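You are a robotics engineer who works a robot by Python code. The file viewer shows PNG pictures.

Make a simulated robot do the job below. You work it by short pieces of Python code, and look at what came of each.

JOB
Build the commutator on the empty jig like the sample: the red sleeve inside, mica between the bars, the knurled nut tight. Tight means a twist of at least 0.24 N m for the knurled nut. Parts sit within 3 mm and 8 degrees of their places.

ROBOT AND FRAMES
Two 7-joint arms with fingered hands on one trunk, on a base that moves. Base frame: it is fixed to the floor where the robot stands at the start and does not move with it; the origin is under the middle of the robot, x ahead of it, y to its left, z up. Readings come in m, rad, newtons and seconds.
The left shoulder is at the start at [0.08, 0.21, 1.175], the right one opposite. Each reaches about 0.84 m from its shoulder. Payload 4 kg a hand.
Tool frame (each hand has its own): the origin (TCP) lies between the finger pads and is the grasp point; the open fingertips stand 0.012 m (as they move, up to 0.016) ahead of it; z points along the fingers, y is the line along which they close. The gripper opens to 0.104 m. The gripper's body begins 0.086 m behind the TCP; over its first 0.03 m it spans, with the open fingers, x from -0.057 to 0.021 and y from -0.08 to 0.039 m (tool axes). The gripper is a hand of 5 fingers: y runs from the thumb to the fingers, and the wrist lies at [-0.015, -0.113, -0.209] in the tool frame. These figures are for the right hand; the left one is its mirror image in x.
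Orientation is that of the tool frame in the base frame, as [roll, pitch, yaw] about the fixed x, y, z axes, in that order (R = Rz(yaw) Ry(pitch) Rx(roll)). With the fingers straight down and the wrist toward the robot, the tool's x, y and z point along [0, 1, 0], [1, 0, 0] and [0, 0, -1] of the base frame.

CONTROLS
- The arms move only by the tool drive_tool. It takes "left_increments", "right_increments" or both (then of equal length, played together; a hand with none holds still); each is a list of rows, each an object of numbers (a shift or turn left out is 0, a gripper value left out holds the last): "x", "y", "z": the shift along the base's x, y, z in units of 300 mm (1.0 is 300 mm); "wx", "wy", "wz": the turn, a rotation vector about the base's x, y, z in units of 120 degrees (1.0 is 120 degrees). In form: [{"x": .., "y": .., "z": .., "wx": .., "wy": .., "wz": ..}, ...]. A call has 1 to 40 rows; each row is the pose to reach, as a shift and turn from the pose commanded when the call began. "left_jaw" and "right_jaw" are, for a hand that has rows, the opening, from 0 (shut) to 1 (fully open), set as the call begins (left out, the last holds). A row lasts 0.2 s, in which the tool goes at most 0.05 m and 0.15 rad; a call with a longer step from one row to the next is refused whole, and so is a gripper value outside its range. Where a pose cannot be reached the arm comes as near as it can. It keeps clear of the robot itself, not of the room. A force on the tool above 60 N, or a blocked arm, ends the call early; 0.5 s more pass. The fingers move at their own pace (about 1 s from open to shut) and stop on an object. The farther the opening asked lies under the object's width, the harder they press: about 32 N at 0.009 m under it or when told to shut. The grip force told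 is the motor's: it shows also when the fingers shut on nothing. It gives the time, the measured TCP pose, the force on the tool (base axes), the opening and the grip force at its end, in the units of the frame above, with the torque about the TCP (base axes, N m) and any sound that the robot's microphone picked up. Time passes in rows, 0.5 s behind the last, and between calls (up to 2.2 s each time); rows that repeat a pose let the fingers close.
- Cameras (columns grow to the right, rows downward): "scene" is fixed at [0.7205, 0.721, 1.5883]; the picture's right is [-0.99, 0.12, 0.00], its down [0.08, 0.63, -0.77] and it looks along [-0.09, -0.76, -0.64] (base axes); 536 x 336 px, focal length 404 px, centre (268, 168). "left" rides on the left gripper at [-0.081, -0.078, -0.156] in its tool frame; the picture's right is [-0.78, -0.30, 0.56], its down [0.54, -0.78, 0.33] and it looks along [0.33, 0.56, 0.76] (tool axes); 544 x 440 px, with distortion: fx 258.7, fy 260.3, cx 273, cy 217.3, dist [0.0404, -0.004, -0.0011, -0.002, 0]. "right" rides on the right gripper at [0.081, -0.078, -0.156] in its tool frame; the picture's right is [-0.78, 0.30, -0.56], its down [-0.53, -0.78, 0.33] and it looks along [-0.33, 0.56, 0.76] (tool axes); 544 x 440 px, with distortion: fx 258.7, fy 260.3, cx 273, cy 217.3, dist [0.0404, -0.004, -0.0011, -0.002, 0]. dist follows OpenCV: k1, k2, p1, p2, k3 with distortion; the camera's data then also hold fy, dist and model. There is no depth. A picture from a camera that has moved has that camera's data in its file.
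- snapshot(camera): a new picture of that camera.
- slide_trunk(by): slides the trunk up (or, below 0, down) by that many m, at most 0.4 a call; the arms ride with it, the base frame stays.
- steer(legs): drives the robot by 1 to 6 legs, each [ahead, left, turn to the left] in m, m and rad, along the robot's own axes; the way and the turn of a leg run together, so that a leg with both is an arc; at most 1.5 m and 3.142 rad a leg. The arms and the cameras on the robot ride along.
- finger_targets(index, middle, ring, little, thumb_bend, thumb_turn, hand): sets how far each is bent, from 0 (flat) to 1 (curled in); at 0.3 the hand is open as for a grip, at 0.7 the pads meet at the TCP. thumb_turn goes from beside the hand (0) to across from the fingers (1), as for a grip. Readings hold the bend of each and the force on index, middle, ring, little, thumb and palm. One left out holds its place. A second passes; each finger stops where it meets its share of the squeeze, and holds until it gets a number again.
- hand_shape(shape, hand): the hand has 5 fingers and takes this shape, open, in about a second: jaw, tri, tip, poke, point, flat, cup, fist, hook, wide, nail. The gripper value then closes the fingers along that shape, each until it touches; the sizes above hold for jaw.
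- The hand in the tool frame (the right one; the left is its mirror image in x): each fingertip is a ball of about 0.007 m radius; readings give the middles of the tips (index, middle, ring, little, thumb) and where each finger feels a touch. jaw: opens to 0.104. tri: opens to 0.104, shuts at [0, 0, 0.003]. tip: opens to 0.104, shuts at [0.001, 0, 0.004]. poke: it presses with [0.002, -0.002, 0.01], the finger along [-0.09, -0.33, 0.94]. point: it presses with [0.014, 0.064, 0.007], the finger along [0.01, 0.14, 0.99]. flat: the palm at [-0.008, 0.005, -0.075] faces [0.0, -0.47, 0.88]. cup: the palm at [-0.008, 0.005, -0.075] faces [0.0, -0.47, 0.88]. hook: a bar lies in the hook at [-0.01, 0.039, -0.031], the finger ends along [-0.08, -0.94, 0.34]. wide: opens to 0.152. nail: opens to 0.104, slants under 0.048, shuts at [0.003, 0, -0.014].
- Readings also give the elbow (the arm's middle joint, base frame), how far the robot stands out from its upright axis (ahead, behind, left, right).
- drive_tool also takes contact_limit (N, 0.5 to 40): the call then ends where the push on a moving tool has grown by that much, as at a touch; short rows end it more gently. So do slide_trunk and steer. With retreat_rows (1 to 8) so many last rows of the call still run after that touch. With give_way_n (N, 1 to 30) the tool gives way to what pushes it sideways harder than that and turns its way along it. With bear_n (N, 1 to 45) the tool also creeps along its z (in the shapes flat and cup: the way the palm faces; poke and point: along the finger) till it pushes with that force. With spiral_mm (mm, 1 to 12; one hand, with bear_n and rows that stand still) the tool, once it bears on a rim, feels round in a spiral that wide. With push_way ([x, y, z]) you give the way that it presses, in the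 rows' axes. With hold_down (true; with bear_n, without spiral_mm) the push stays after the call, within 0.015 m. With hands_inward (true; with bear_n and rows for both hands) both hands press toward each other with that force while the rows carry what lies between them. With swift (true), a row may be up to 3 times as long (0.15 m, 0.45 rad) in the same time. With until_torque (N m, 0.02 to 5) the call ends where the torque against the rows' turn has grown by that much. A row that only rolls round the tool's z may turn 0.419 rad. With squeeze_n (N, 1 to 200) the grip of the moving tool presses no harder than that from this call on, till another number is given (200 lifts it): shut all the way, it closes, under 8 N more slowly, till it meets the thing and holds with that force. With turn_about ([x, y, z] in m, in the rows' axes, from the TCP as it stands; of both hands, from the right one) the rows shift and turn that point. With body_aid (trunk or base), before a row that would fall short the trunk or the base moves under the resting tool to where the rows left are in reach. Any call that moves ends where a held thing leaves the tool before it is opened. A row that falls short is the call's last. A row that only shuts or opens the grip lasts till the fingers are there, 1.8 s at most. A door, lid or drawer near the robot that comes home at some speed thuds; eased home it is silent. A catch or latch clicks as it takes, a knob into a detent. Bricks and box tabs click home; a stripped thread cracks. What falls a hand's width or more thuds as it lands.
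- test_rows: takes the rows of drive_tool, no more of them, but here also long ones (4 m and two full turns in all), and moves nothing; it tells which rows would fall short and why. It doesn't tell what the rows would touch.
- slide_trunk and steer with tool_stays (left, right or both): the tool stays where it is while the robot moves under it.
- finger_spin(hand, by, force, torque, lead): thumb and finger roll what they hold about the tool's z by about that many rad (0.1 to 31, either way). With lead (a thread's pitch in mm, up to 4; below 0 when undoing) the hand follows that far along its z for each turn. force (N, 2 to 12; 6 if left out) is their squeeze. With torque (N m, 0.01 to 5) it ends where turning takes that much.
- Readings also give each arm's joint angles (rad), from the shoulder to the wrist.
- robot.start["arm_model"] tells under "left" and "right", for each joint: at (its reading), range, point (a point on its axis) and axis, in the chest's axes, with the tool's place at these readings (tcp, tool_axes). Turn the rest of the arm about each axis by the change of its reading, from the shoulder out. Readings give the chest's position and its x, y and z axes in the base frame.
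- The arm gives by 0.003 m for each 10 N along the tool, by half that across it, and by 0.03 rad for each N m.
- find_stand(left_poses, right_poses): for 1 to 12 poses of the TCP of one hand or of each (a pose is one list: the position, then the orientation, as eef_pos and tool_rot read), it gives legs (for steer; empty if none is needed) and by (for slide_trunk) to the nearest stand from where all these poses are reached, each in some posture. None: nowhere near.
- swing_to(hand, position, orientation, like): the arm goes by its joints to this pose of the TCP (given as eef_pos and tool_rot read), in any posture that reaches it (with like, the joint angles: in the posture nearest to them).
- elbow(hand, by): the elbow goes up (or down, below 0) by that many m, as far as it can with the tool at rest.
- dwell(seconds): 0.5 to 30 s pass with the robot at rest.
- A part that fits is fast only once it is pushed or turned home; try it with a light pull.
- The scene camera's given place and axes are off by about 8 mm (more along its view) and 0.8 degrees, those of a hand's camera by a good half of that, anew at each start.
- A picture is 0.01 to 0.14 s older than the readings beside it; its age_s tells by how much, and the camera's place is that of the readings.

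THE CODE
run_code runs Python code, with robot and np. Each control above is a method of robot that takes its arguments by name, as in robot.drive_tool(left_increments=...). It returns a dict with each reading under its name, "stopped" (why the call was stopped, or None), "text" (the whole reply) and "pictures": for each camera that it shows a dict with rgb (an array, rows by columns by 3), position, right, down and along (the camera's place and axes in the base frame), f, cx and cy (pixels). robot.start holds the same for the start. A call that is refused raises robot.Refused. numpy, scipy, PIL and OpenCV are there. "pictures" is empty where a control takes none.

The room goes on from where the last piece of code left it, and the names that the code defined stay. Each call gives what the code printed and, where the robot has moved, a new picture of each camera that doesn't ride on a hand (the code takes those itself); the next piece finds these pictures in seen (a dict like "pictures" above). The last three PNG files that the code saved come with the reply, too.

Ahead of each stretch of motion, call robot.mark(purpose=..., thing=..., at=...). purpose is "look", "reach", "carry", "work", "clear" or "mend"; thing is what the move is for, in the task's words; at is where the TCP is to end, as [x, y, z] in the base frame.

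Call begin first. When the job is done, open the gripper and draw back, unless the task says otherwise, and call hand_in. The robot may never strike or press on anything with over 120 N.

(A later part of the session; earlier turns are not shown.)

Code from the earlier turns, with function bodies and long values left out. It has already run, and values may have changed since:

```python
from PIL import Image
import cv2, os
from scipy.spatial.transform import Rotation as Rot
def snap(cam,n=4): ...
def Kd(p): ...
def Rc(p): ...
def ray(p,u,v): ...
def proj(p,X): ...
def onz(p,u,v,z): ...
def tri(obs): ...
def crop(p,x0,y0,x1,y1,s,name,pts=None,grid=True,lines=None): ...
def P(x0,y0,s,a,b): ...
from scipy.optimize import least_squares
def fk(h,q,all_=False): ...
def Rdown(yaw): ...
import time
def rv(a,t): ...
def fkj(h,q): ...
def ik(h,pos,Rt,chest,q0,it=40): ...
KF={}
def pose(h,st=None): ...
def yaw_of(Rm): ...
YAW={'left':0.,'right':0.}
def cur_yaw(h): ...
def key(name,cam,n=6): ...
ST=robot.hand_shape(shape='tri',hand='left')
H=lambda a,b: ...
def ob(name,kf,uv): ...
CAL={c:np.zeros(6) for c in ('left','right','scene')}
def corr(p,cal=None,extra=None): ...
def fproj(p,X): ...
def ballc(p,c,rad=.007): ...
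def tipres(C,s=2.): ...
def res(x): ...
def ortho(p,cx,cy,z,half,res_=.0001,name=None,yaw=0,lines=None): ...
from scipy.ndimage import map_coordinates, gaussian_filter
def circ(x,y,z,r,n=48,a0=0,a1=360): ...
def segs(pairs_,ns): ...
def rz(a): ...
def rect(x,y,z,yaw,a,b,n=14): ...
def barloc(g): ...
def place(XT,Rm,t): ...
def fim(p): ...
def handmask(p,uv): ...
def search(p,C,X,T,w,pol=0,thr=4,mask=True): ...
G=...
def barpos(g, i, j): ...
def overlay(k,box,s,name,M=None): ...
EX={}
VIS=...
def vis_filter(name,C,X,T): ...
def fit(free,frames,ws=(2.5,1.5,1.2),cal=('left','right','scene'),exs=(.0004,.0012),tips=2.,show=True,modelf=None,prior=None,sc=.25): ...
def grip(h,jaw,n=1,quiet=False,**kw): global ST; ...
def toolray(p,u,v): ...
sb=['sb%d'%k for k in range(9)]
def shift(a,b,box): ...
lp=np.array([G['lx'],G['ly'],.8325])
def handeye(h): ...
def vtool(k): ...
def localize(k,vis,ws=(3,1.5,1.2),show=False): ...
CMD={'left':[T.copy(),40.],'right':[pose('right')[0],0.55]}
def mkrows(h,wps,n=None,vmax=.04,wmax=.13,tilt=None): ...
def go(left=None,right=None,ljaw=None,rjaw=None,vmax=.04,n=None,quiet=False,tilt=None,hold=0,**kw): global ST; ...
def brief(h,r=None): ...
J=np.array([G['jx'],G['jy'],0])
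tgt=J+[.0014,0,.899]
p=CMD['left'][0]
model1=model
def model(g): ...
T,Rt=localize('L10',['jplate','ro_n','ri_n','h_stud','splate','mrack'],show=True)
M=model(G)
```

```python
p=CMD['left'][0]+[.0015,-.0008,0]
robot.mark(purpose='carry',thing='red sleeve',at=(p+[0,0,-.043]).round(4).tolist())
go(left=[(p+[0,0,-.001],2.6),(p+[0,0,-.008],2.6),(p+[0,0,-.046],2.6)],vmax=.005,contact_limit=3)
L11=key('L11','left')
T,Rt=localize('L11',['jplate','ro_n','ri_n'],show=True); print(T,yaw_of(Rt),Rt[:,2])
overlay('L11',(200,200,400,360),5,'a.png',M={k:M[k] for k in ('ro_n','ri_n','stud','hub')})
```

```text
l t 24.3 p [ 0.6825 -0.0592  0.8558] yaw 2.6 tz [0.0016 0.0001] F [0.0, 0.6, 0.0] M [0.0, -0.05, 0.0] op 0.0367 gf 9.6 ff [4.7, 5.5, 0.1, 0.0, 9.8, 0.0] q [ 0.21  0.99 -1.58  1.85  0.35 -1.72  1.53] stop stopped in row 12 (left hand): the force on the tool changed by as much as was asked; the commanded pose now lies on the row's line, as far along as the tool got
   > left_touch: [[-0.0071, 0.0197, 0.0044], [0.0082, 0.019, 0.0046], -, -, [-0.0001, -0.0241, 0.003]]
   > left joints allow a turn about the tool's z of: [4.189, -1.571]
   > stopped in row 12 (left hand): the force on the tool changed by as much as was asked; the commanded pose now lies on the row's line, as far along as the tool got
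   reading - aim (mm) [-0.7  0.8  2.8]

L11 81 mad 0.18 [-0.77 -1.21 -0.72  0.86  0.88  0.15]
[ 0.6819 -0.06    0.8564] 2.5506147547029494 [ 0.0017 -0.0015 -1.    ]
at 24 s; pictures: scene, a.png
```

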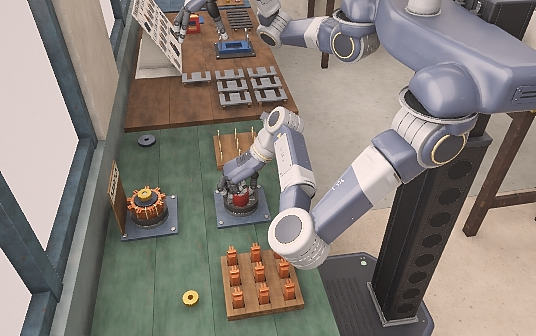

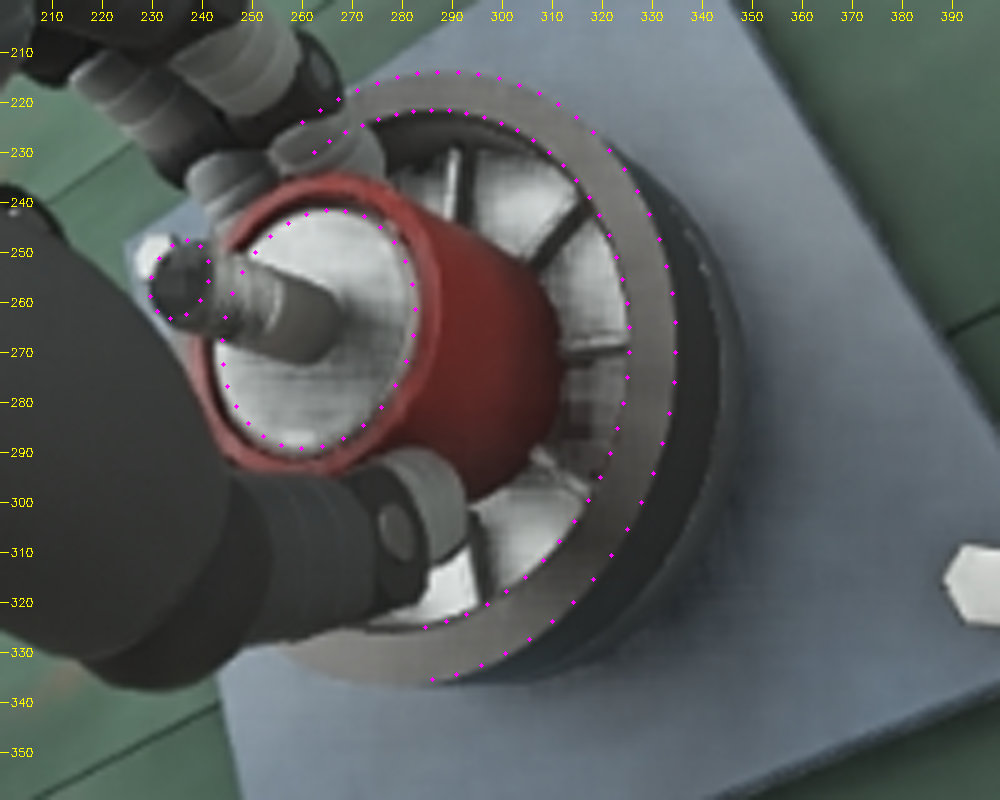

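```python
CMD['left'][0]=np.array([.6832,-.06,.8565])
robot.mark(purpose='clear',thing='red sleeve',at=[.68,.02,.94])
grip('left',.58,quiet=True)
p=CMD['left'][0]
go(left=[(p+[0,.001,.04],2.6),(p+[0,.02,.075],2.6),([.69,.03,.945],2.6)],vmax=.035)
ST=robot.hand_shape(shape='tip',hand='left'); print(ST['left_fingertips'],ST['left_bend'])
L12=key('L12','left'); overlay('L12',(180,140,544,440),3,'a.png')
RB=.0382+.0011+.0065
def seat(k,r=RB):  # k: steps of 40 degrees from the rack's heading
    a=G['jyaw']+np.radians(-90+40*k); return np.array([G['jx']+r*np.cos(a),G['jy']+r*np.sin(a),0]),np.degrees(G['jyaw'])+40*k
def testpath(h,wps):
    rows=mkrows(h,wps); 
    if len(rows)>40: rows=rows[len(rows)%2+1::2]
    return robot.test_rows(**{h+'_increments':rows})['text'].split('\n')
for k in (2,3,-4,-5,-6):
    s,y=seat(k); print(k,y,[l[:300] for l in testpath('left',[(s+[0,0,.94],y),(s+[0,0,.87],y)]) if 'fingertips' not in l])
```

```text
l t 27.5 p [0.6886 0.0316 0.9437] yaw 2.5 tz [ 0.0008 -0.004 ] F [-0.5, -0.3, 0.1] M [0.0, 0.03, 0.01] op 0.0616 gf 0.0 ff [0.0, 0.0, 0.0, 0.0, 0.0, 0.1] q [ 0.5   1.09 -1.39  2.11  0.55 -1.85  1.31] stop None
   > left joints allow a turn about the tool's z of: [4.189, -1.571]
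   reading - aim (mm) [-1.4  1.6 -1.3]
[[-0.0001, 0.0573, 0.0034], [0.009, -0.0028, -0.0451], [0.0252, -0.0068, -0.0554], [0.0359, -0.008, -0.0622], [0.0003, -0.0592, 0.0014]] [0.31, 0.92, 0.95, 0.96, 0.34, 0.98]
2 82.73034130891531 ['every row is in reach']
3 122.73034130891531 ['every row is in reach']
-4 -157.2696586910847 ['every row is in reach']
-5 -197.2696586910847 ['every row is in reach']
-6 -237.2696586910847 ['left hand would fall short: row 28, 29, 30 (row 28: joint 6, 7 at its end (1 is at the shoulder); short by 0.003 m and 0.035 rad; another posture of the arm reaches the last pose; with body_aid the robot looks for a place from which the rows are in reach)']
at 31 s; pictures: scene, a.png
```

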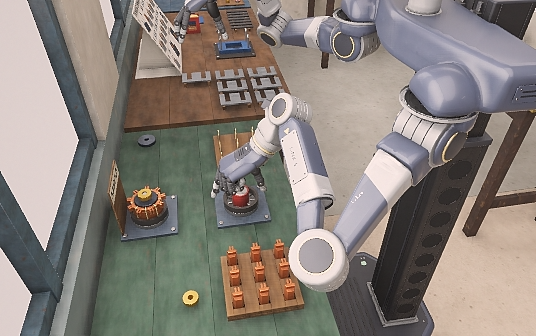

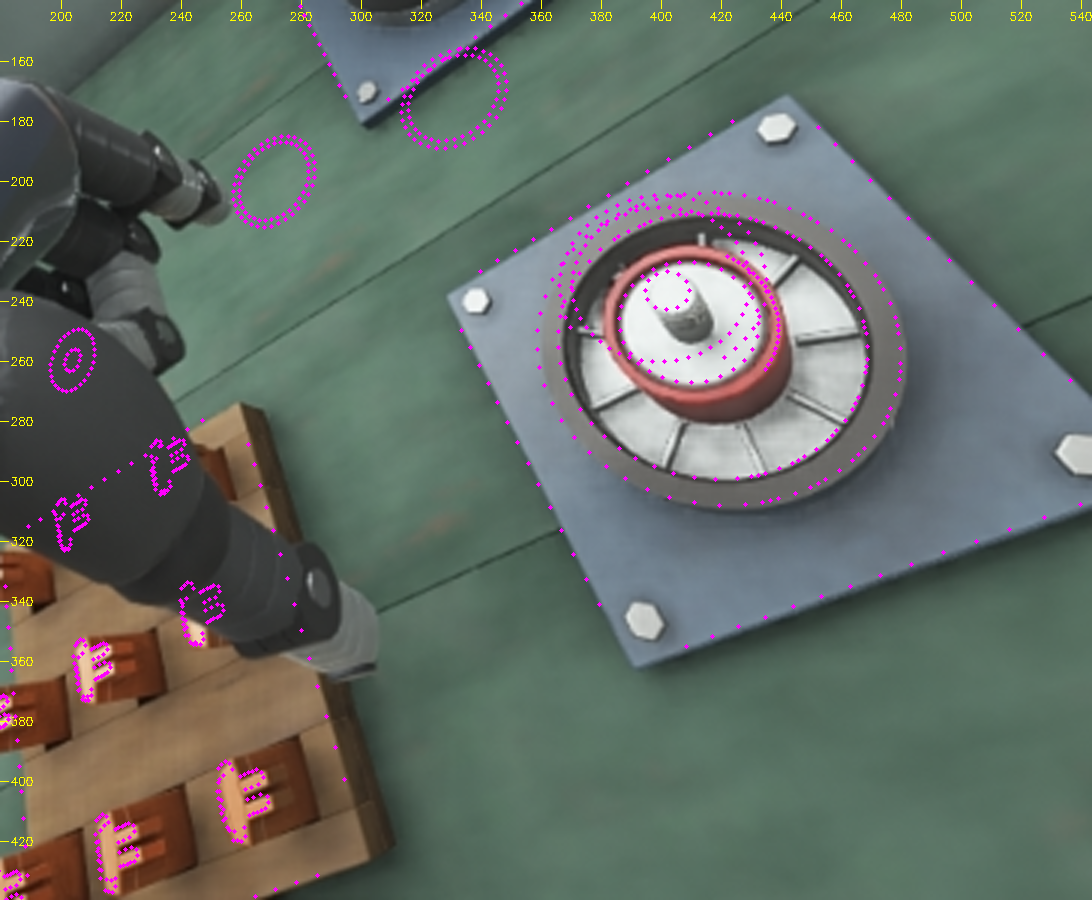

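```python
model2=model
G.update(rbz=.827,rbw=.001,rb0=.0235,flz=.8225,flr=.0395,kx=G['jx'],ky=G['jy'],kz=.861)
def model(g):
    M=model2(g)
    A=lambda *v:np.array(v,float); w=g['rbw']
    rl=segs([(A(g['rb0'],-w,0),A(.038,-w,0)),(A(.038,w,0),A(g['rb0'],w,0))],[6,6])
    for k in range(9):
        M['rib%d'%k]=place(rl,rz(g['jyaw']+g['jph']+np.radians(-70+40*k)),np.array([g['jx'],g['jy'],g['rbz']]))+(1,)
    M['ko']=circ(g['kx'],g['ky'],g['kz'],g['lo'],36)+(0,); M['ki']=circ(g['kx'],g['ky'],g['kz'],g['li'],36)+(0,)
    return M
VIS['L12']=['jplate','splate','ro','ri','stud','brack','ko','bar00','bar01','bar11','sno']+['rib%d'%k for k in (0,5,6,7,8)]
VIS['L3']+=['rib%d'%k for k in (2,3,4,5)]
VIS['L10']=['jplate','ro_n','ri_n','h_stud','splate','mrack']
VIS['L11']=['jplate','ro_n','ri_n','h_stud']
fr=[n for n in G if n not in('sdz','hx','hy','hhz','hh','hbx','hby','flz','flr','rb0')]
t0=time.time(); r=fit(fr,list(VIS),ws=(2,1.2),exs=(.0009,.002)); print(time.time()-t0)
M=model(G); ls=[M['rib%d'%k][0][:6] for k in range(9)]+[M['rib%d'%k][0][6:] for k in range(9)]
ortho(corr(L12,extra=EX['L12']),G['jx'],G['jy'],G['rbz'],.05,name='a.png',lines=ls+[circ(G['jx'],G['jy'],0,.04,90)[0]])
ortho(corr(L11,extra=EX['L11']),G['jx'],G['jy'],.8225,.05,name='b.png',lines=[circ(G['jx'],G['jy'],0,.04,90)[0],circ(G['jx'],G['jy'],0,.0222,90)[0]])
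crop(L12,200,340,320,440,9,'c.png')
```

```text
jx=680.35(0.55) jy=-59.08(0.58) jyaw=2.70(0.10) pz=808.28(0.84) ph=69.58(0.09) rz=838.61(0.82) ro=47.03(0.07) ri=40.28(0.07) hz=859.50(0.93) hr=17.28(0.09) tz=889.31(0.84) tr=5.04(0.08) sx=920.37(0.62) sy=-47.92(0.59) syaw=2.73(0.11) lx=806.00(0.56) ly=-29.38(0.57) lz=838.66(0.83) lo=22.19(0.06) li=19.05(0.06) nx=812.93(0.64) ny=213.36(0.64) nz=814.87(0.85) no=16.67(0.05) ni=5.98(0.13) dx=962.13(1.12) dy=-397.97(1.02) dz=810.00(1.29) do=28.72(0.30) bx=659.13(0.59) by=190.24(0.64) bz=818.91(0.85) byaw=2.62(0.08) ba=81.57(0.12) bb=77.52(0.12) mx=671.07(0.71) my=-300.10(0.68) mz=821.20(0.98) myaw=2.64(0.14) ma=70.85(0.16) mb=77.66(0.18) fw=5.01(0.02) fwi=1.26(0.03) fl=9.69(0.35) fz=0.36(0.06) xo=-2.14(0.45) wo=10.83(0.06) xs=-7.87(0.35) xi=-15.18(0.36) sd=8.02(0.27) btz=856.53(0.82) bpx=55.03(0.08) bpy=55.00(0.08) b0x=-0.05(0.09) b0y=-7.83(0.36) l0x=821.01(0.58) l0y=57.22(0.58) sbr=38.36(0.35) sbz=870.40(0.81) sph=-1.59(1.35) snz=891.05(0.80) jph=-3.19(1.94) rbz=826.34(0.93) rbw=0.64(0.04) kx=681.14(0.64) ky=-58.97(0.60) kz=860.80(1.44)
left [ 6.1638  0.601  -3.9946  1.4436  3.5831 -6.5695] [0.5261 0.5251 0.8191 1.1597 0.925  1.2323]
right [  2.5023   1.7816   2.2514  -8.7136   2.6956 -11.6985] [0.7938 0.751  1.0677 1.9165 2.0194 1.8554]
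scene [ 5.3826  2.9102  2.7786 -3.3789 13.8579  8.7593] [2.0823 2.074  1.5731 1.7853 1.8953 1.6553]
L0 548 mad 0.15 [ 0.37  0.53  0.09  0.24  1.09 -0.32]
L1 102 mad 0.11 [-0.11  0.55  0.03 -0.92 -0.58  0.74]
L2 563 mad 0.13 [ 0.31 -0.23  1.09  0.26 -0.12 -0.17]
L3 604 mad 0.13 [-0.25  0.47  0.79 -1.57  0.18  0.68]
R0 401 mad 0.16 [-0.3   0.23 -0.46 -0.25 -0.7   0.56]
R1 429 mad 0.14 [-0.11  0.08  0.45 -0.7   0.48 -1.37]
S0 438 mad 0.20 [0. 0. 0. 0. 0. 0.]
L6 366 mad 0.15 [-0.42  0.07 -0.56 -0.06  0.17 -1.2 ]
L7 413 mad 0.14 [ 0.83  0.6  -0.39  1.2   0.55  0.75]
L9 311 mad 0.15 [ 0.32 -0.21 -1.04  1.05 -1.05 -0.92]
L10 165 mad 0.12 [-0.42  0.12 -0.11 -1.5  -0.1  -0.39]
L11 80 mad 0.15 [-0.41 -0.85 -0.61  0.85  0.85  0.36]
L12 434 mad 0.12 [-0.67 -0.49  0.07  0.03 -1.61 -0.08]
38.40871238708496
at 31 s; pictures: a.png, b.png, c.png
```

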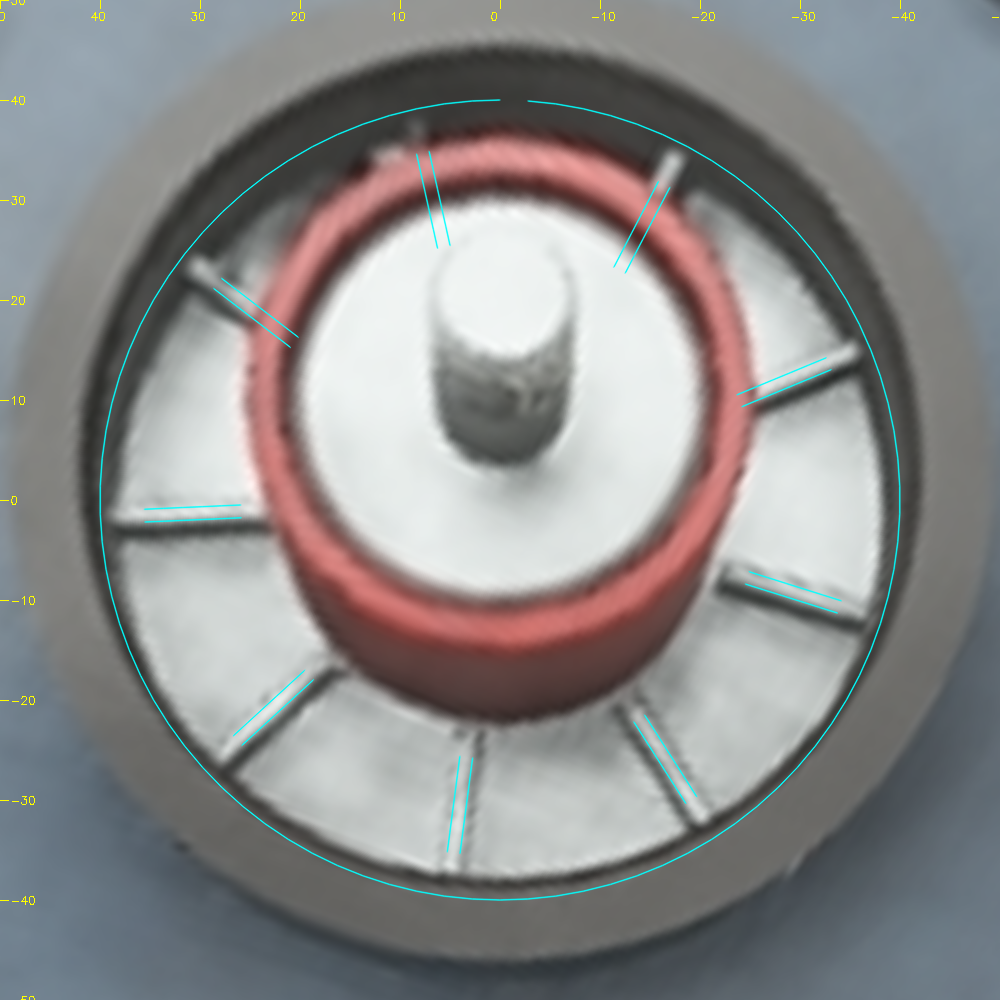

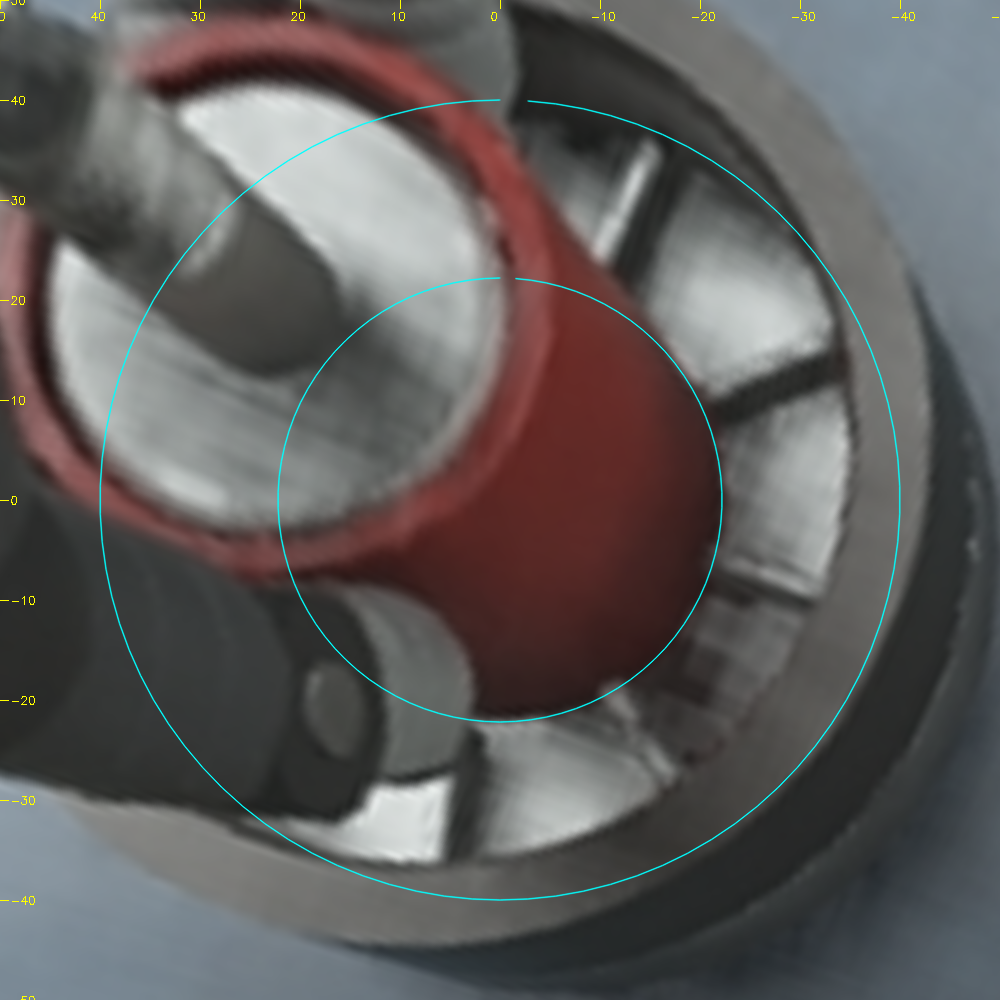

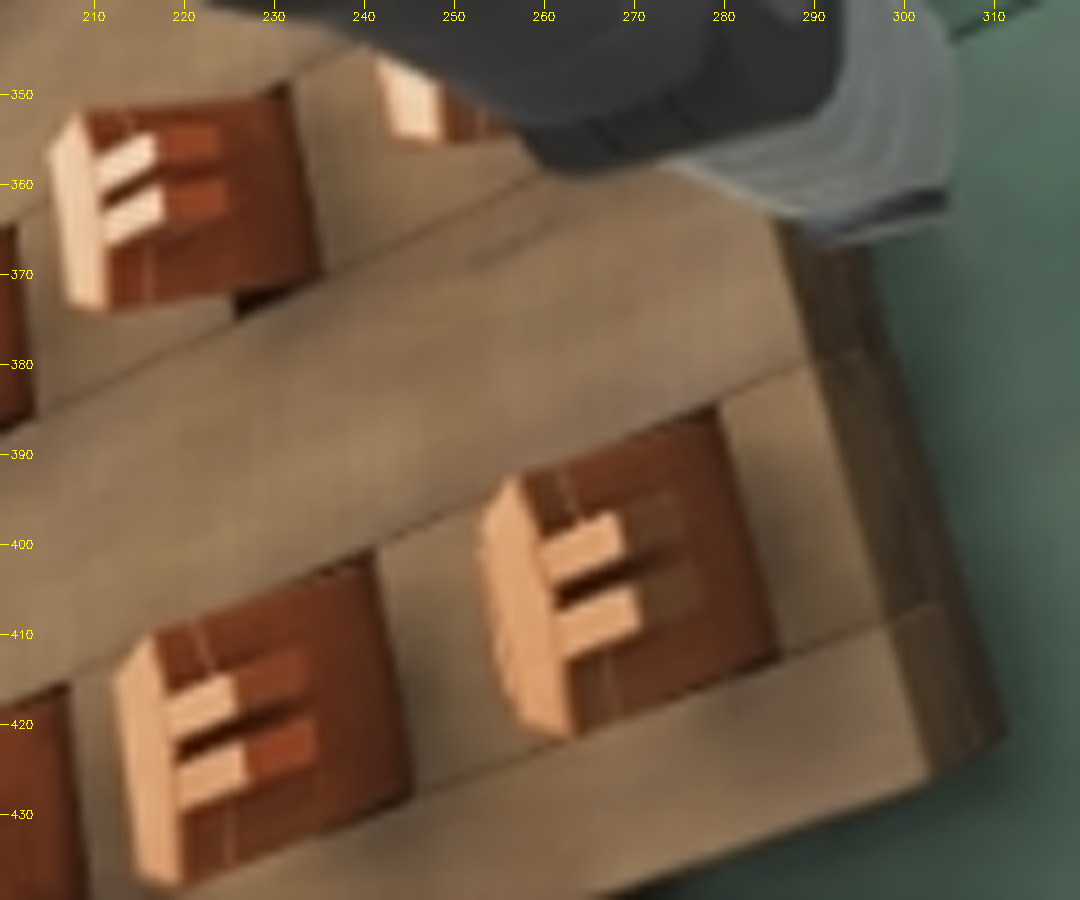

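```python
XC=.0065; ZG=.0025   # pinch point out from the fork's root; TCP below the bar's top
BY=np.degrees(G['byaw'])
def pickpose(i,j): return barpos(G,i-1,j-1)+rz(G['byaw']-np.pi/2)@[XC,0,-ZG]
left_bars={(i,j) for i in range(3) for j in range(3)}
def rackvis(ex=()): return ['brack','jplate','no','splate','ro']+['bar%d%d'%b for b in left_bars if b not in ex]
def report(k,target=None,yaw=None):
    T,Rt=vtool(k); h=KF[k]['cam']
    print(k,'vision TCP',T,'yaw %.2f'%yaw_of(Rt),'tz',Rt[:2,2],'minus aim',np.round((T-CMD[h][0])*1000,1),'minus reading',np.round((T-KF[k]['T'])*1000,1), '' if target is None else 'minus target %s'%np.round((T-target)*1000,1))
    return T,Rt
report('L12')
pp=pickpose(1,0); print(pp)
robot.mark(purpose='reach',thing='bar',at=pp.round(4).tolist())
go(left=[(pp+[.003,-.012,.05],BY),(pp+[0,0,.022],BY),(pp,BY)],ljaw=.26,vmax=.03)
print(ST['left_fingertips'])
key('B1a','left'); localize('B1a',rackvis(),show=True); report('B1a',pp)
M=model(G);overlay('B1a',(180,150,440,440),3.5,'a.png',M={k:M[k] for k in VIS['B1a']})
```

```text
L12 vision TCP [0.6893 0.0312 0.9441] yaw 2.60 tz [ 0.0017 -0.0019] minus aim [-0.7  1.2 -0.9] minus reading [ 0.5 -0.3  0.3] 
[0.6622 0.121  0.854 ]
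l t 33.3 p [0.6614 0.1223 0.8526] yaw 2.6 tz [-0.0004 -0.    ] F [-0.3, -0.4, 0.1] M [0.0, 0.0, 0.03] op 0.025 gf 0.0 ff [0.1, 0.0, 0.1, 0.1, 0.0, 0.0] q [ 1.13  0.95 -1.9   2.22  0.3  -1.45  1.17] stop None
   > left joints allow a turn about the tool's z of: [4.189, -0.524]
   reading - aim (mm) [-0.8  1.3 -1.4]
[[-0.0011, 0.0164, 0.0029], [0.0089, -0.0035, -0.0477], [0.025, -0.0075, -0.056], [0.0359, -0.008, -0.0622], [-0.0011, -0.0167, 0.0028]]

B1a 217 mad 0.13 [ 0.3  -0.24  0.84 -0.16 -0.4   1.23]
B1a vision TCP [0.661  0.1224 0.8524] yaw 2.60 tz [ 0.0014 -0.0011] minus aim [-1.3  1.4 -1.6] minus reading [-0.4  0.1 -0.2] minus target [-1.3  1.4 -1.6]
at 33 s; pictures: scene, a.png
```

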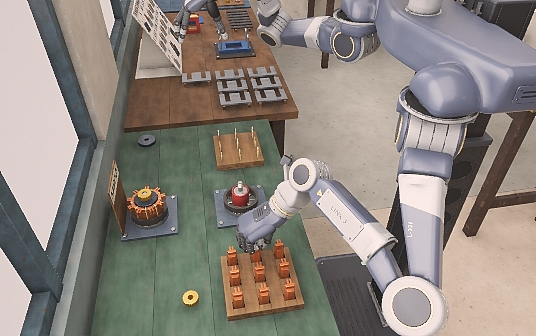

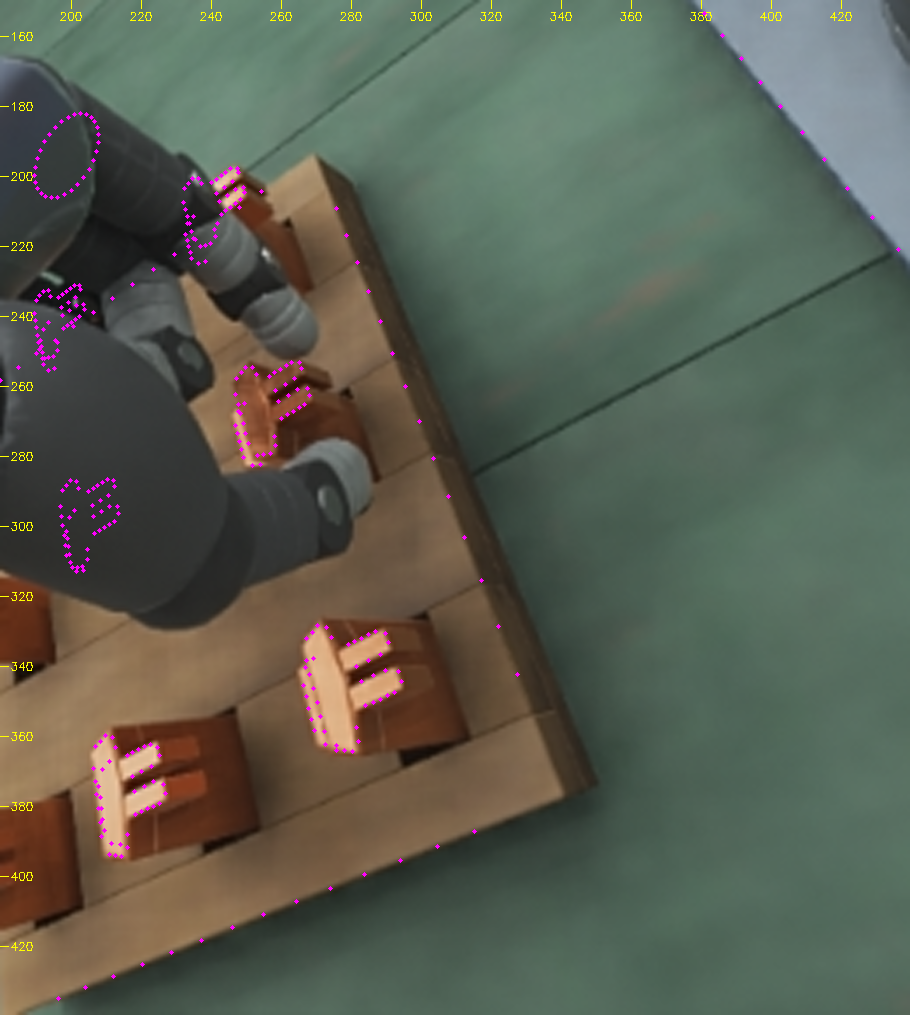

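```python
CMD['left'][0]+=np.array([-.0011,.0013,-.0013])
XC=.0053; ZG=.0030
pp=pickpose(1,0)
go(left=[(pp,BY)],ljaw=0,hold=4,squeeze_n=18)
print(ST['left_fingertips'])
key('B1b','left'); localize('B1b',rackvis([(1,0)])); report('B1b',pp)
M=model(G);overlay('B1b',(210,210,330,330),8,'a.png',M={k:M[k] for k in ['bar10']})
```

```text
l t 34.8 p [0.6637 0.1227 0.8535] yaw 2.6 tz [-0.0004 -0.    ] F [-0.14, -0.16, 0.35] M [-0.03, -0.02, -0.04] op 0.0071 gf 7.6 ff [8.4, 0.0, 0.0, 0.0, 8.6, 0.1] q [ 1.13  0.95 -1.89  2.21  0.3  -1.45  1.17] stop None
   > left_touch: [[-0.0013, 0.0042, 0.0035], -, -, -, [0.0002, -0.006, 0.0036]]
   > left joints allow a turn about the tool's z of: [4.189, -0.524]
   reading - aim (mm) [ 1.5  0.5 -0. ]
[[-0.001, 0.0097, 0.0047], [0.009, -0.0033, -0.0506], [0.0245, -0.0078, -0.0597], [0.0357, -0.0081, -0.0653], [-0.0002, -0.0108, 0.0022]]
B1b vision TCP [0.6628 0.1225 0.8528] yaw 2.59 tz [ 0.0006 -0.0015] minus aim [ 0.6  0.3 -0.7] minus reading [-0.9 -0.2 -0.7] minus target [ 0.6  0.3 -0.7]
at 35 s; pictures: scene, a.png
```

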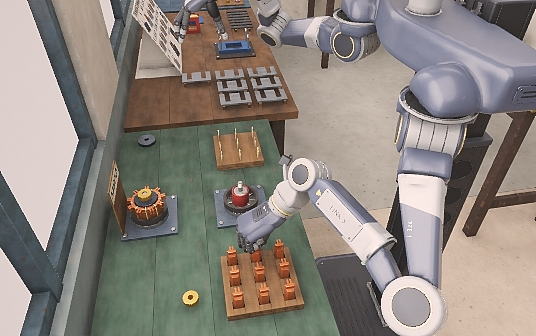

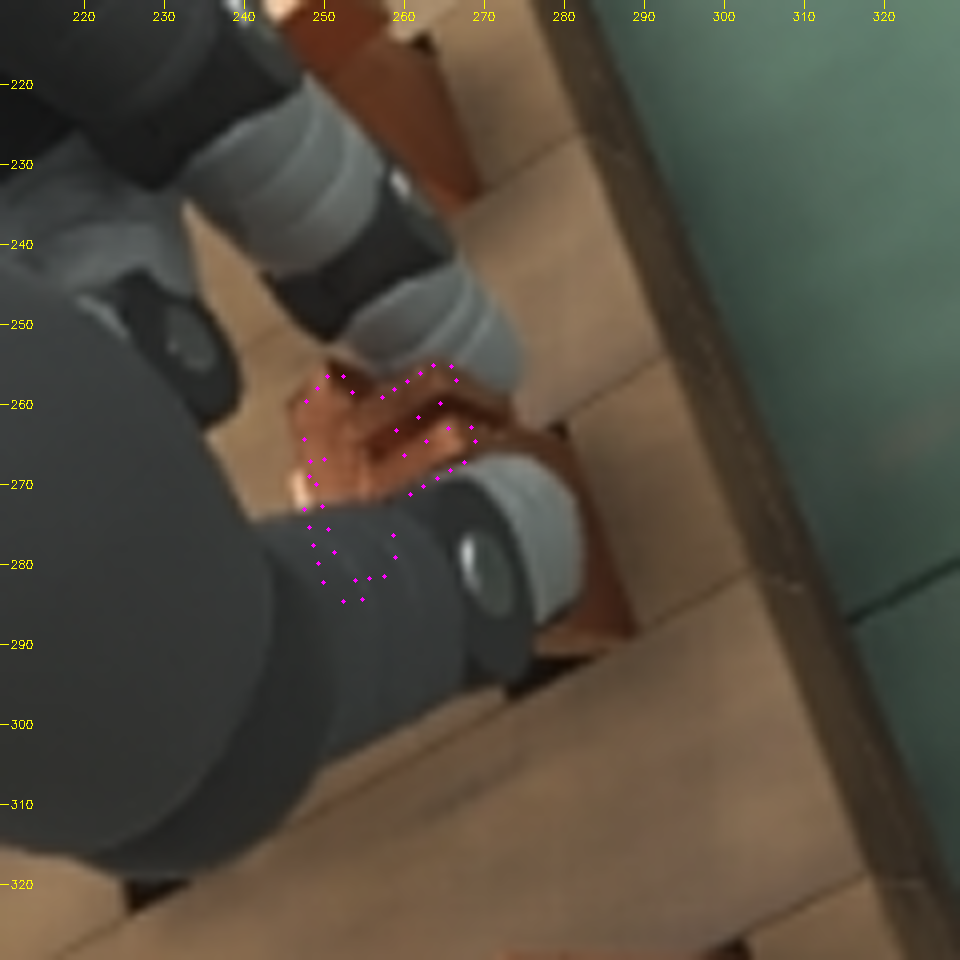

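```python
s,y=seat(0)
robot.mark(purpose='carry',thing='bar',at=(s+[0,0,.8674]).round(4).tolist())
left_bars.discard((1,0))
go(left=[(pp+[0,0,.018],BY),(pp+[0,-.015,.05],BY)],vmax=.012)
print(ST['left_fingertips'])
key('B1c','left'); localize('B1c',rackvis()); T,Rt=report('B1c')
def barfull(g,Hb=.048,fh=.012):
    A=lambda *v:np.array(v,float); tn=np.tan(np.radians(20)); xo,wo,xs,xi=g['xo'],g['wo'],g['xs'],g['xi']; ws=wo-(xo-xs)*tn; wn=wo-(xo-xi)*tn; d=-g['sd']; l=g['fl']; w=g['fw']; xm=-.0013
    L=[[A(xs,-ws,0),A(xo,-wo,0),A(xm,0,0),A(xo,wo,0),A(xs,ws,0),A(xs,-ws,0)],[A(xi,-wn,-Hb),A(xo,-wo,-Hb),A(xm,0,-Hb),A(xo,wo,-Hb)],[A(xo,wo,0),A(xo,wo,-Hb)],[A(xo,-wo,0),A(xo,-wo,-Hb)],[A(xi,-wn,d),A(xi,-wn,-Hb)],
       [A(xs,-ws,d),A(xi,-wn,d),A(xi,wn,d),A(xs,ws,d)],[A(xm,-w,0),A(l,-w,0),A(l,w,0),A(xm,w,0)],[A(l,w,0),A(l,w,-fh),A(l,-w,-fh),A(l,-w,0)]]
    return [np.array(x) for x in L]
RBT=np.array([[-1,0,0],[0,1,0],[0,0,-1.]]).T   # bar axes in the left tool frame
T1,R1_=vtool('B1b'); tb=R1_.T@(barpos(G,0,-1)-T1); print(tb)
C=corr(KF['B1c'],extra=EX['B1c'])
crop(KF['B1c'],225,225,325,315,10,'a.png',lines=[fproj(C,(l@RBT.T+tb)@Rt.T+T) for l in barfull(G)])
crop(KF['B1c'],225,225,325,315,10,'b.png')
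crop(seen['scene'] if False else snap('scene'),215,190,295,270,10,'c.png')
```

```text
l t 36.4 p [0.6622 0.1072 0.9044] yaw 2.5 tz [-0.0015 -0.0021] F [0.4, -0.3, 0.6] M [0.0, -0.02, 0.02] op 0.0067 gf 18.6 ff [16.5, 0.1, 0.1, 0.0, 16.3, 0.0] q [ 0.96  1.   -1.65  2.28  0.45 -1.66  1.18] stop None
   > left_touch: [[-0.0026, 0.005, 0.0036], -, -, -, [-0.0009, -0.0048, 0.0014]]
   > left joints allow a turn about the tool's z of: [4.189, -0.349]
   reading - aim (mm) [0.  0.  0.9]
[[-0.0022, 0.0086, 0.0043], [0.0091, -0.0021, -0.0594], [0.0246, -0.0034, -0.0652], [0.0367, -0.0049, -0.071], [-0.0003, -0.0094, 0.0012]]
B1c vision TCP [0.6618 0.1064 0.9036] yaw 2.58 tz [ 0.001  -0.0017] minus aim [-0.4 -0.8  0.1] minus reading [-0.4 -0.8 -0.8] 
[ 0.005  -0.0007 -0.0037]
at 36 s; pictures: scene, a.png, b.png, c.png
```

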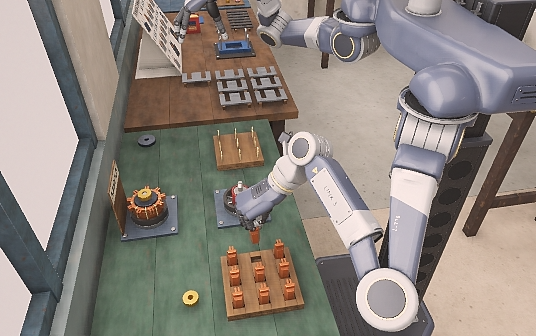

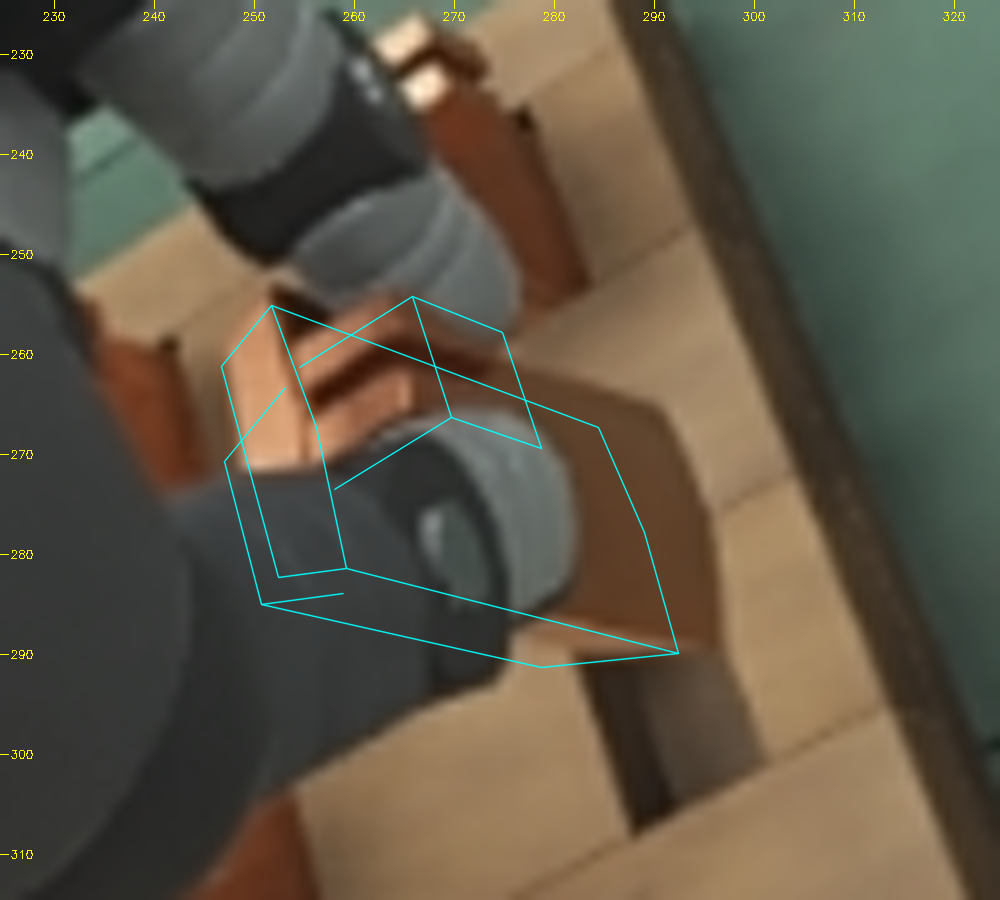

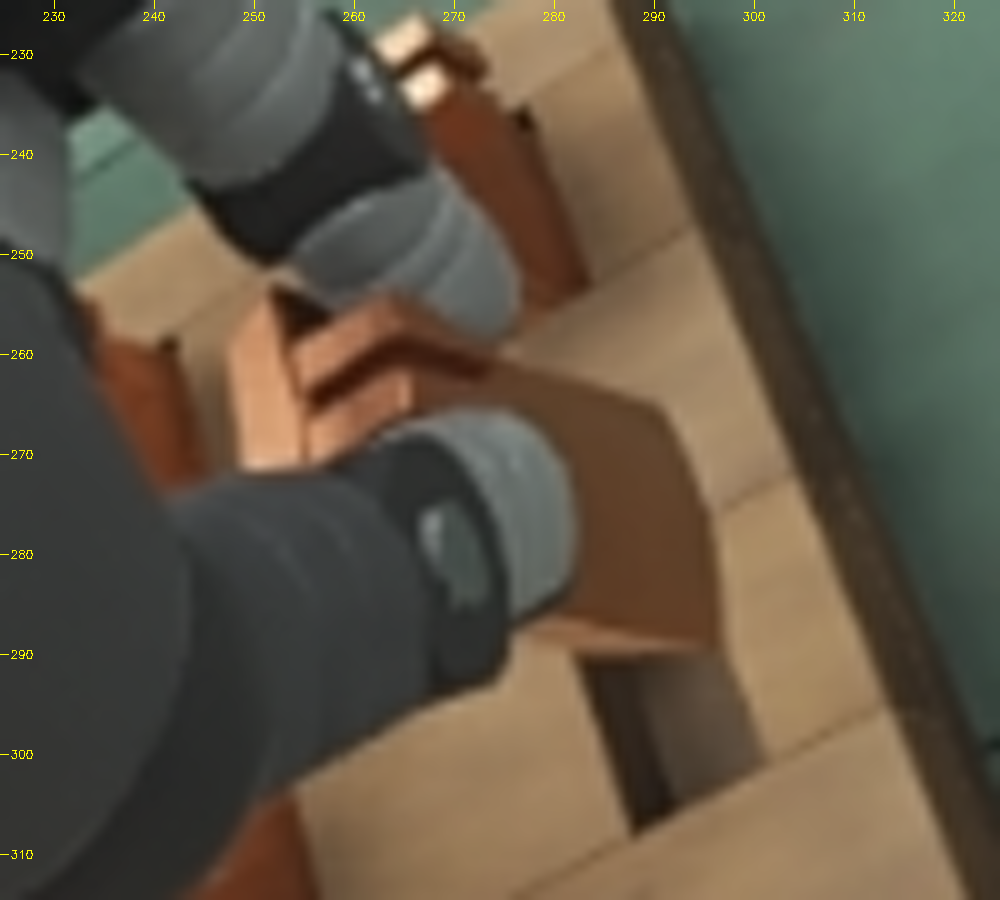

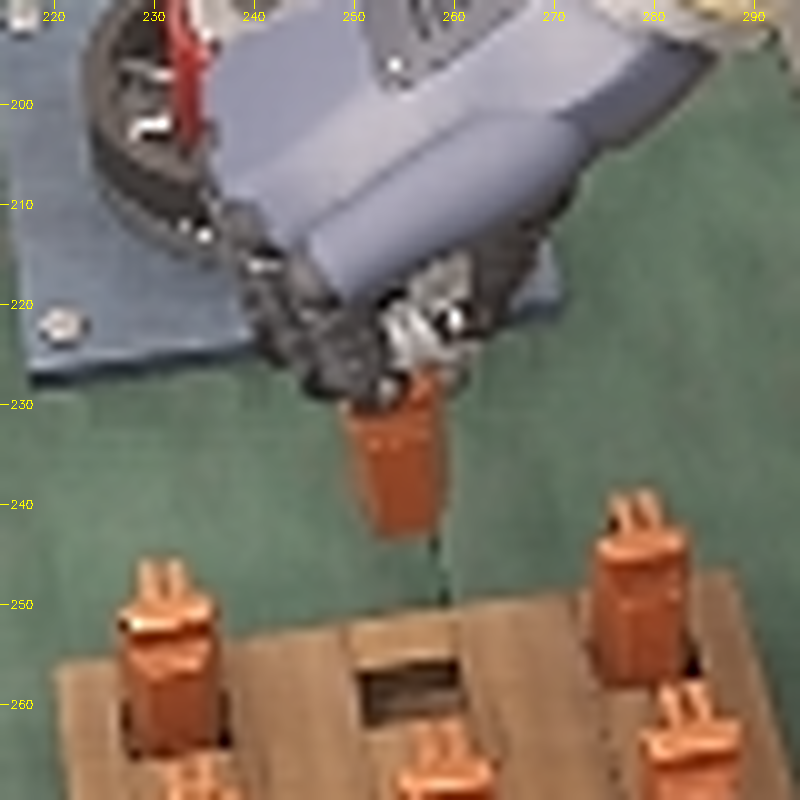

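```python
HB=.048
def bar_edges(g):
    A=lambda *v:np.array(v,float); tn=np.tan(np.radians(20)); xo,wo,xs,xi=g['xo'],g['wo'],g['xs'],g['xi']; ws=wo-(xo-xs)*tn; wn=wo-(xo-xi)*tn; l=g['fl']; w=g['fw']; wi=g['fwi']; xm=-.0013; zf=g['fz']
    mix=lambda a,b,s,t:(a+(b-a)*s,a+(b-a)*t)
    E=[(A(xo,wo,0),A(xs,ws,0)),mix(A(xs,ws,0),A(xs,-ws,0),0,.5),(A(xo*.8,wo*.6,0),A(xo,wo,0)),
       (A(l,w,zf),A(.001,w,zf)),(A(0,wi,zf),A(l,wi,zf)),(A(l,-wi,zf),A(0,-wi,zf)),(A(l,-w*.8,zf),A(l,-wi,zf)),(A(l,wi,zf),A(l,w,zf)),
       (A(xo,wo,-.034),A(xo,wo,-HB)),(A(xo,wo,-HB),A(xm,0,-HB)),(A(xm,0,-HB),A(xo,-wo,-HB)),(A(xo,-wo,-HB),A(xo,-wo,-.032)),mix(A(xo,-wo,-HB),A(xi,-wn,-HB),0,.8)]
    ns=[4,6,2,5,6,6,2,2,8,7,7,7,7]
    return segs(E,ns)+(np.repeat(np.arange(len(E)),ns),)
def search2(p,C,X,T,w,thr=3):
    uv=fproj(C,X); t=fproj(C,X+T*1e-4)-uv; t/=np.linalg.norm(t,axis=1)[:,None]; n=np.c_[-t[:,1],t[:,0]]
    s=np.arange(-w-.5,w+.51,.25); Q=uv[:,None]+n[:,None]*s[None,:,None]; f=fim(p)
    I=np.stack([map_coordinates(f[i],[Q[...,1],Q[...,0]],order=1,mode='nearest') for i in range(3)],-1)
    Gd=I[:,4:]-I[:,:-4]; s=s[2:-2]; m=np.linalg.norm(Gd,axis=2)/1.73
    k=np.argmax(m*np.exp(-(s/(1.2*w))**2),1); i=np.arange(len(X)); kk=np.clip(k,2,len(s)-3)
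    a,b,c=m[i,kk-2],m[i,kk],m[i,kk+2]; off=np.clip(.5*(a-c)/np.minimum(a-2*b+c,-1e-6),-1,1)*.5
    return (k==kk)&(b>thr),n,uv+n*(s[kk]+off)[:,None],b
def inhand(k,E,R0h,t0h,piv,x0=None,sp=(.0015,.0015,.0015,.1,.1,.1),ws=(2.5,1.5,1.,1.),extra=None):
    """pose of a held part in the tool frame: turned about piv (tool frame) and shifted"""
    p=KF[k]; t,Rm=handeye(p['cam']); C=dict(p); C['position']=t; C['_Rn']=Rm; C['along']=Rm[:,2]
    def tf(x):
        dR=cv2.Rodrigues(x[3:].copy())[0]; return dR@R0h,piv+dR@(t0h-piv)+x[:3]
    x=np.zeros(6) if x0 is None else np.array(x0,float)
    for w in ws:
        Rh,th=tf(x); ok,n,q,b=search2(p,C,E[0]@Rh.T+th,E[1]@Rh.T,w)
        def f(x,raw=False):
            Rh,th=tf(x); e=((fproj(C,E[0][ok]@Rh.T+th)-q[ok])*n[ok]).sum(1)
            if raw: return e
            e=e/.3; return np.r_[np.sign(e)*np.sqrt(np.log1p(e*e))*.7,x/np.array(sp),[] if extra is None else extra(Rh,th)]
        r=least_squares(f,x,x_scale=[.001]*3+[.03]*3,max_nfev=15); x=r.x
    e=f(x,True); score=(np.exp(-(e/.4)**2)).sum()/len(E[0])
    return dict(x=x,R=tf(x)[0],t=tf(x)[1],score=score,cov=np.linalg.inv(r.jac.T@r.jac),C=C,cost=r.cost)
BE=bar_edges(G); PIV=np.array([-.001,0,.003]); TB0=np.array([.0053,0,-.003])
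def barfit(k,starts=None):
    best=None; rng=np.random.default_rng(0)
    for x0 in (starts or [])+[np.r_[rng.normal(0,.0005,3),a,b,c] for a in (-.04,.04) for b in (-.12,-.05,.02) for c in (-.08,0,.08)]:
        o=inhand(k,BE,RBT,TB0,PIV,x0)
        if best is None or o['score']>best['score']: best=o
    print('score %.2f'%best['score'],'shift mm',np.round(best['x'][:3]*1000,2),'turn deg',np.round(np.degrees(best['x'][3:]),1),'sd',np.round(np.sqrt(np.diag(best['cov']))*np.r_[[1000]*3,[57.3]*3],2))
    return best
def showheld(k,o,name,lines=None,box=(225,225,325,315),s=10):
    crop(KF[k],*box,s,name,lines=[fproj(o['C'],l@o['R'].T+o['t']) for l in (lines or barfull(G))])
t0=time.time(); o=barfit('B1c'); print(time.time()-t0)
showheld('B1c',o,'a.png')
Sx=key('Sx','scene'); crop(Sx,235,210,275,250,20,'b.png',lines=[fproj(corr(Sx),(l@o['R'].T+o['t'])@Rt.T+T) for l in barfull(G)[1:5]])
print('bottom centre in tool',o['R']@[-.008,0,-HB]+o['t'],'nominal',RBT@[-.008,0,-HB]+TB0)
```

```text
score 0.68 shift mm [-0.03 -0.08 -2.05] turn deg [ 4.7 -9.2  5.5] sd [0.6  0.47 0.86 0.31 0.41 0.86]
1.870100736618042
bottom centre in tool [ 0.0065 -0.0026  0.0446] nominal [0.0133 0.     0.045 ]
at 36 s; pictures: a.png, b.png
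```

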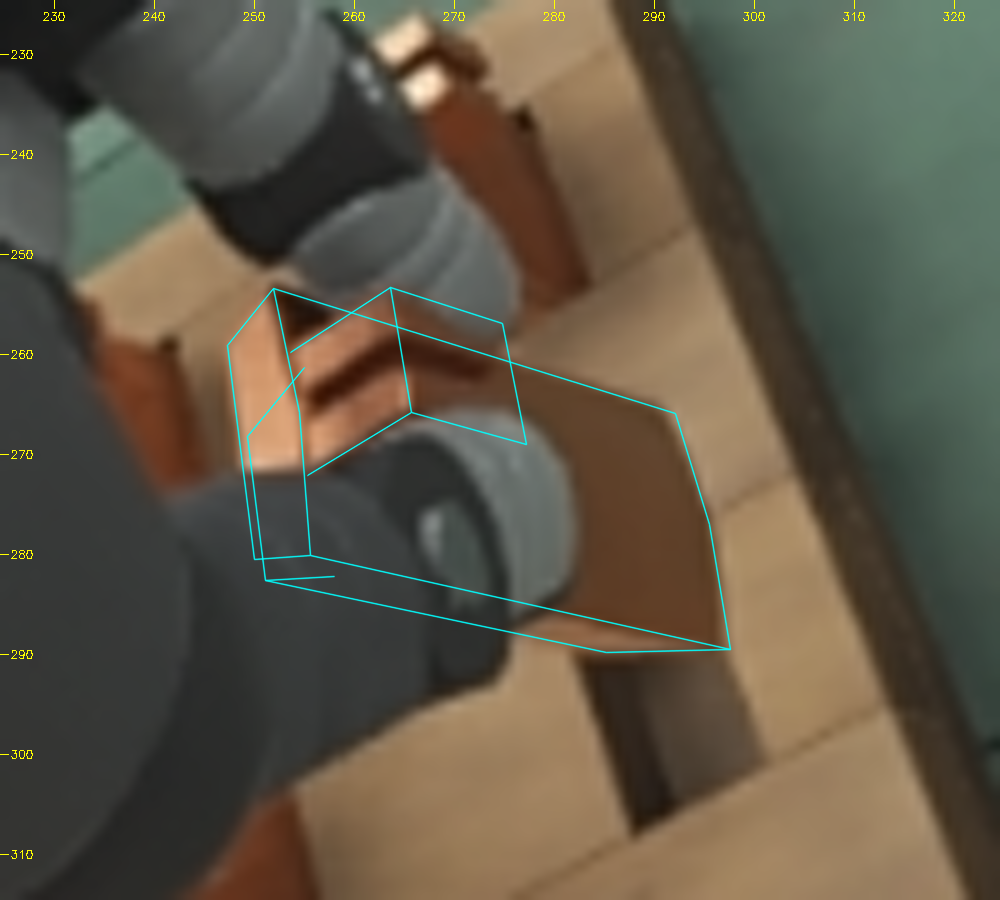

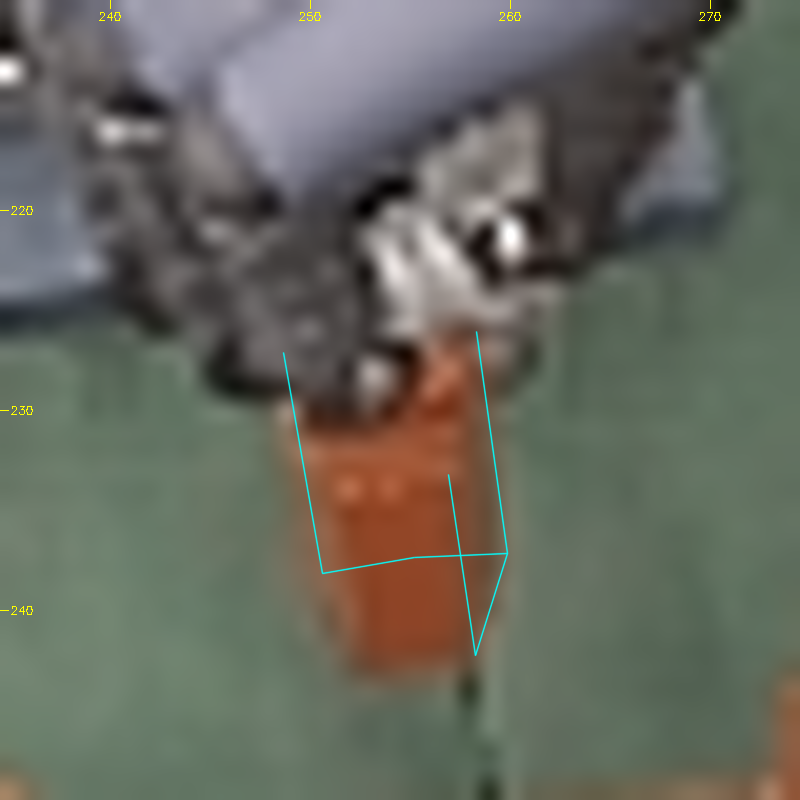

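```python
for hb in (.044,.0455,.047,.0485,.05):
    HB=hb; BE=bar_edges(G); o=inhand('B1c',BE,RBT,TB0,PIV,o['x'])
    print(hb,'score %.2f cost %.1f'%(o['score'],o['cost']),np.round(o['x'][:3]*1000,2),np.round(np.degrees(o['x'][3:]),1),'foot',(o['R']@[-.008,0,-.048]+o['t'])*1000)
p=KF['B1c']; im=p['rgb'][255:297,268:306].astype(float); im=np.clip((im-25)*2,0,255).astype(np.uint8)
Image.fromarray(cv2.resize(im,None,fx=22,fy=22,interpolation=cv2.INTER_LANCZOS4)).save('a.png')
im=Sx['rgb'][222:250,243:268].astype(float); im=np.clip((im-25)*1.5,0,255).astype(np.uint8)
Image.fromarray(cv2.resize(im,None,fx=26,fy=26,interpolation=cv2.INTER_LANCZOS4)).save('b.png')
C=corr(KF['B1c'],extra=EX['B1c']); b=barpos(G,0,-1)
for z in (.8189,.8085): ortho(C,b[0],b[1]+.008,z,.02,res_=.00005,name='c.png') if z<.81 else None
```

```text
0.044 score 0.66 cost 13.7 [ 0.86 -0.19 -2.08] [  6.9 -14.2   5.2] foot [ 3.657  -4.581  44.9119]
0.0455 score 0.69 cost 12.4 [ 0.86 -0.07 -1.86] [  6.2 -12.6   6.1] foot [ 4.8292 -3.6935 45.0794]
0.047 score 0.67 cost 12.6 [ 0.15 -0.17 -2.17] [  5.3 -10.4   5.7] foot [ 5.7964 -3.0801 44.5987]
0.0485 score 0.68 cost 12.0 [-0.02 -0.01 -1.94] [ 4.5 -8.8  5.5] foot [ 6.8217 -2.3385 44.6685]
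0.05 score 0.67 cost 11.8 [ 0.12  0.24 -1.51] [ 4.  -7.6  5.6] foot [ 7.8234 -1.605  44.9541]
at 36 s; pictures: a.png, b.png, c.png
```

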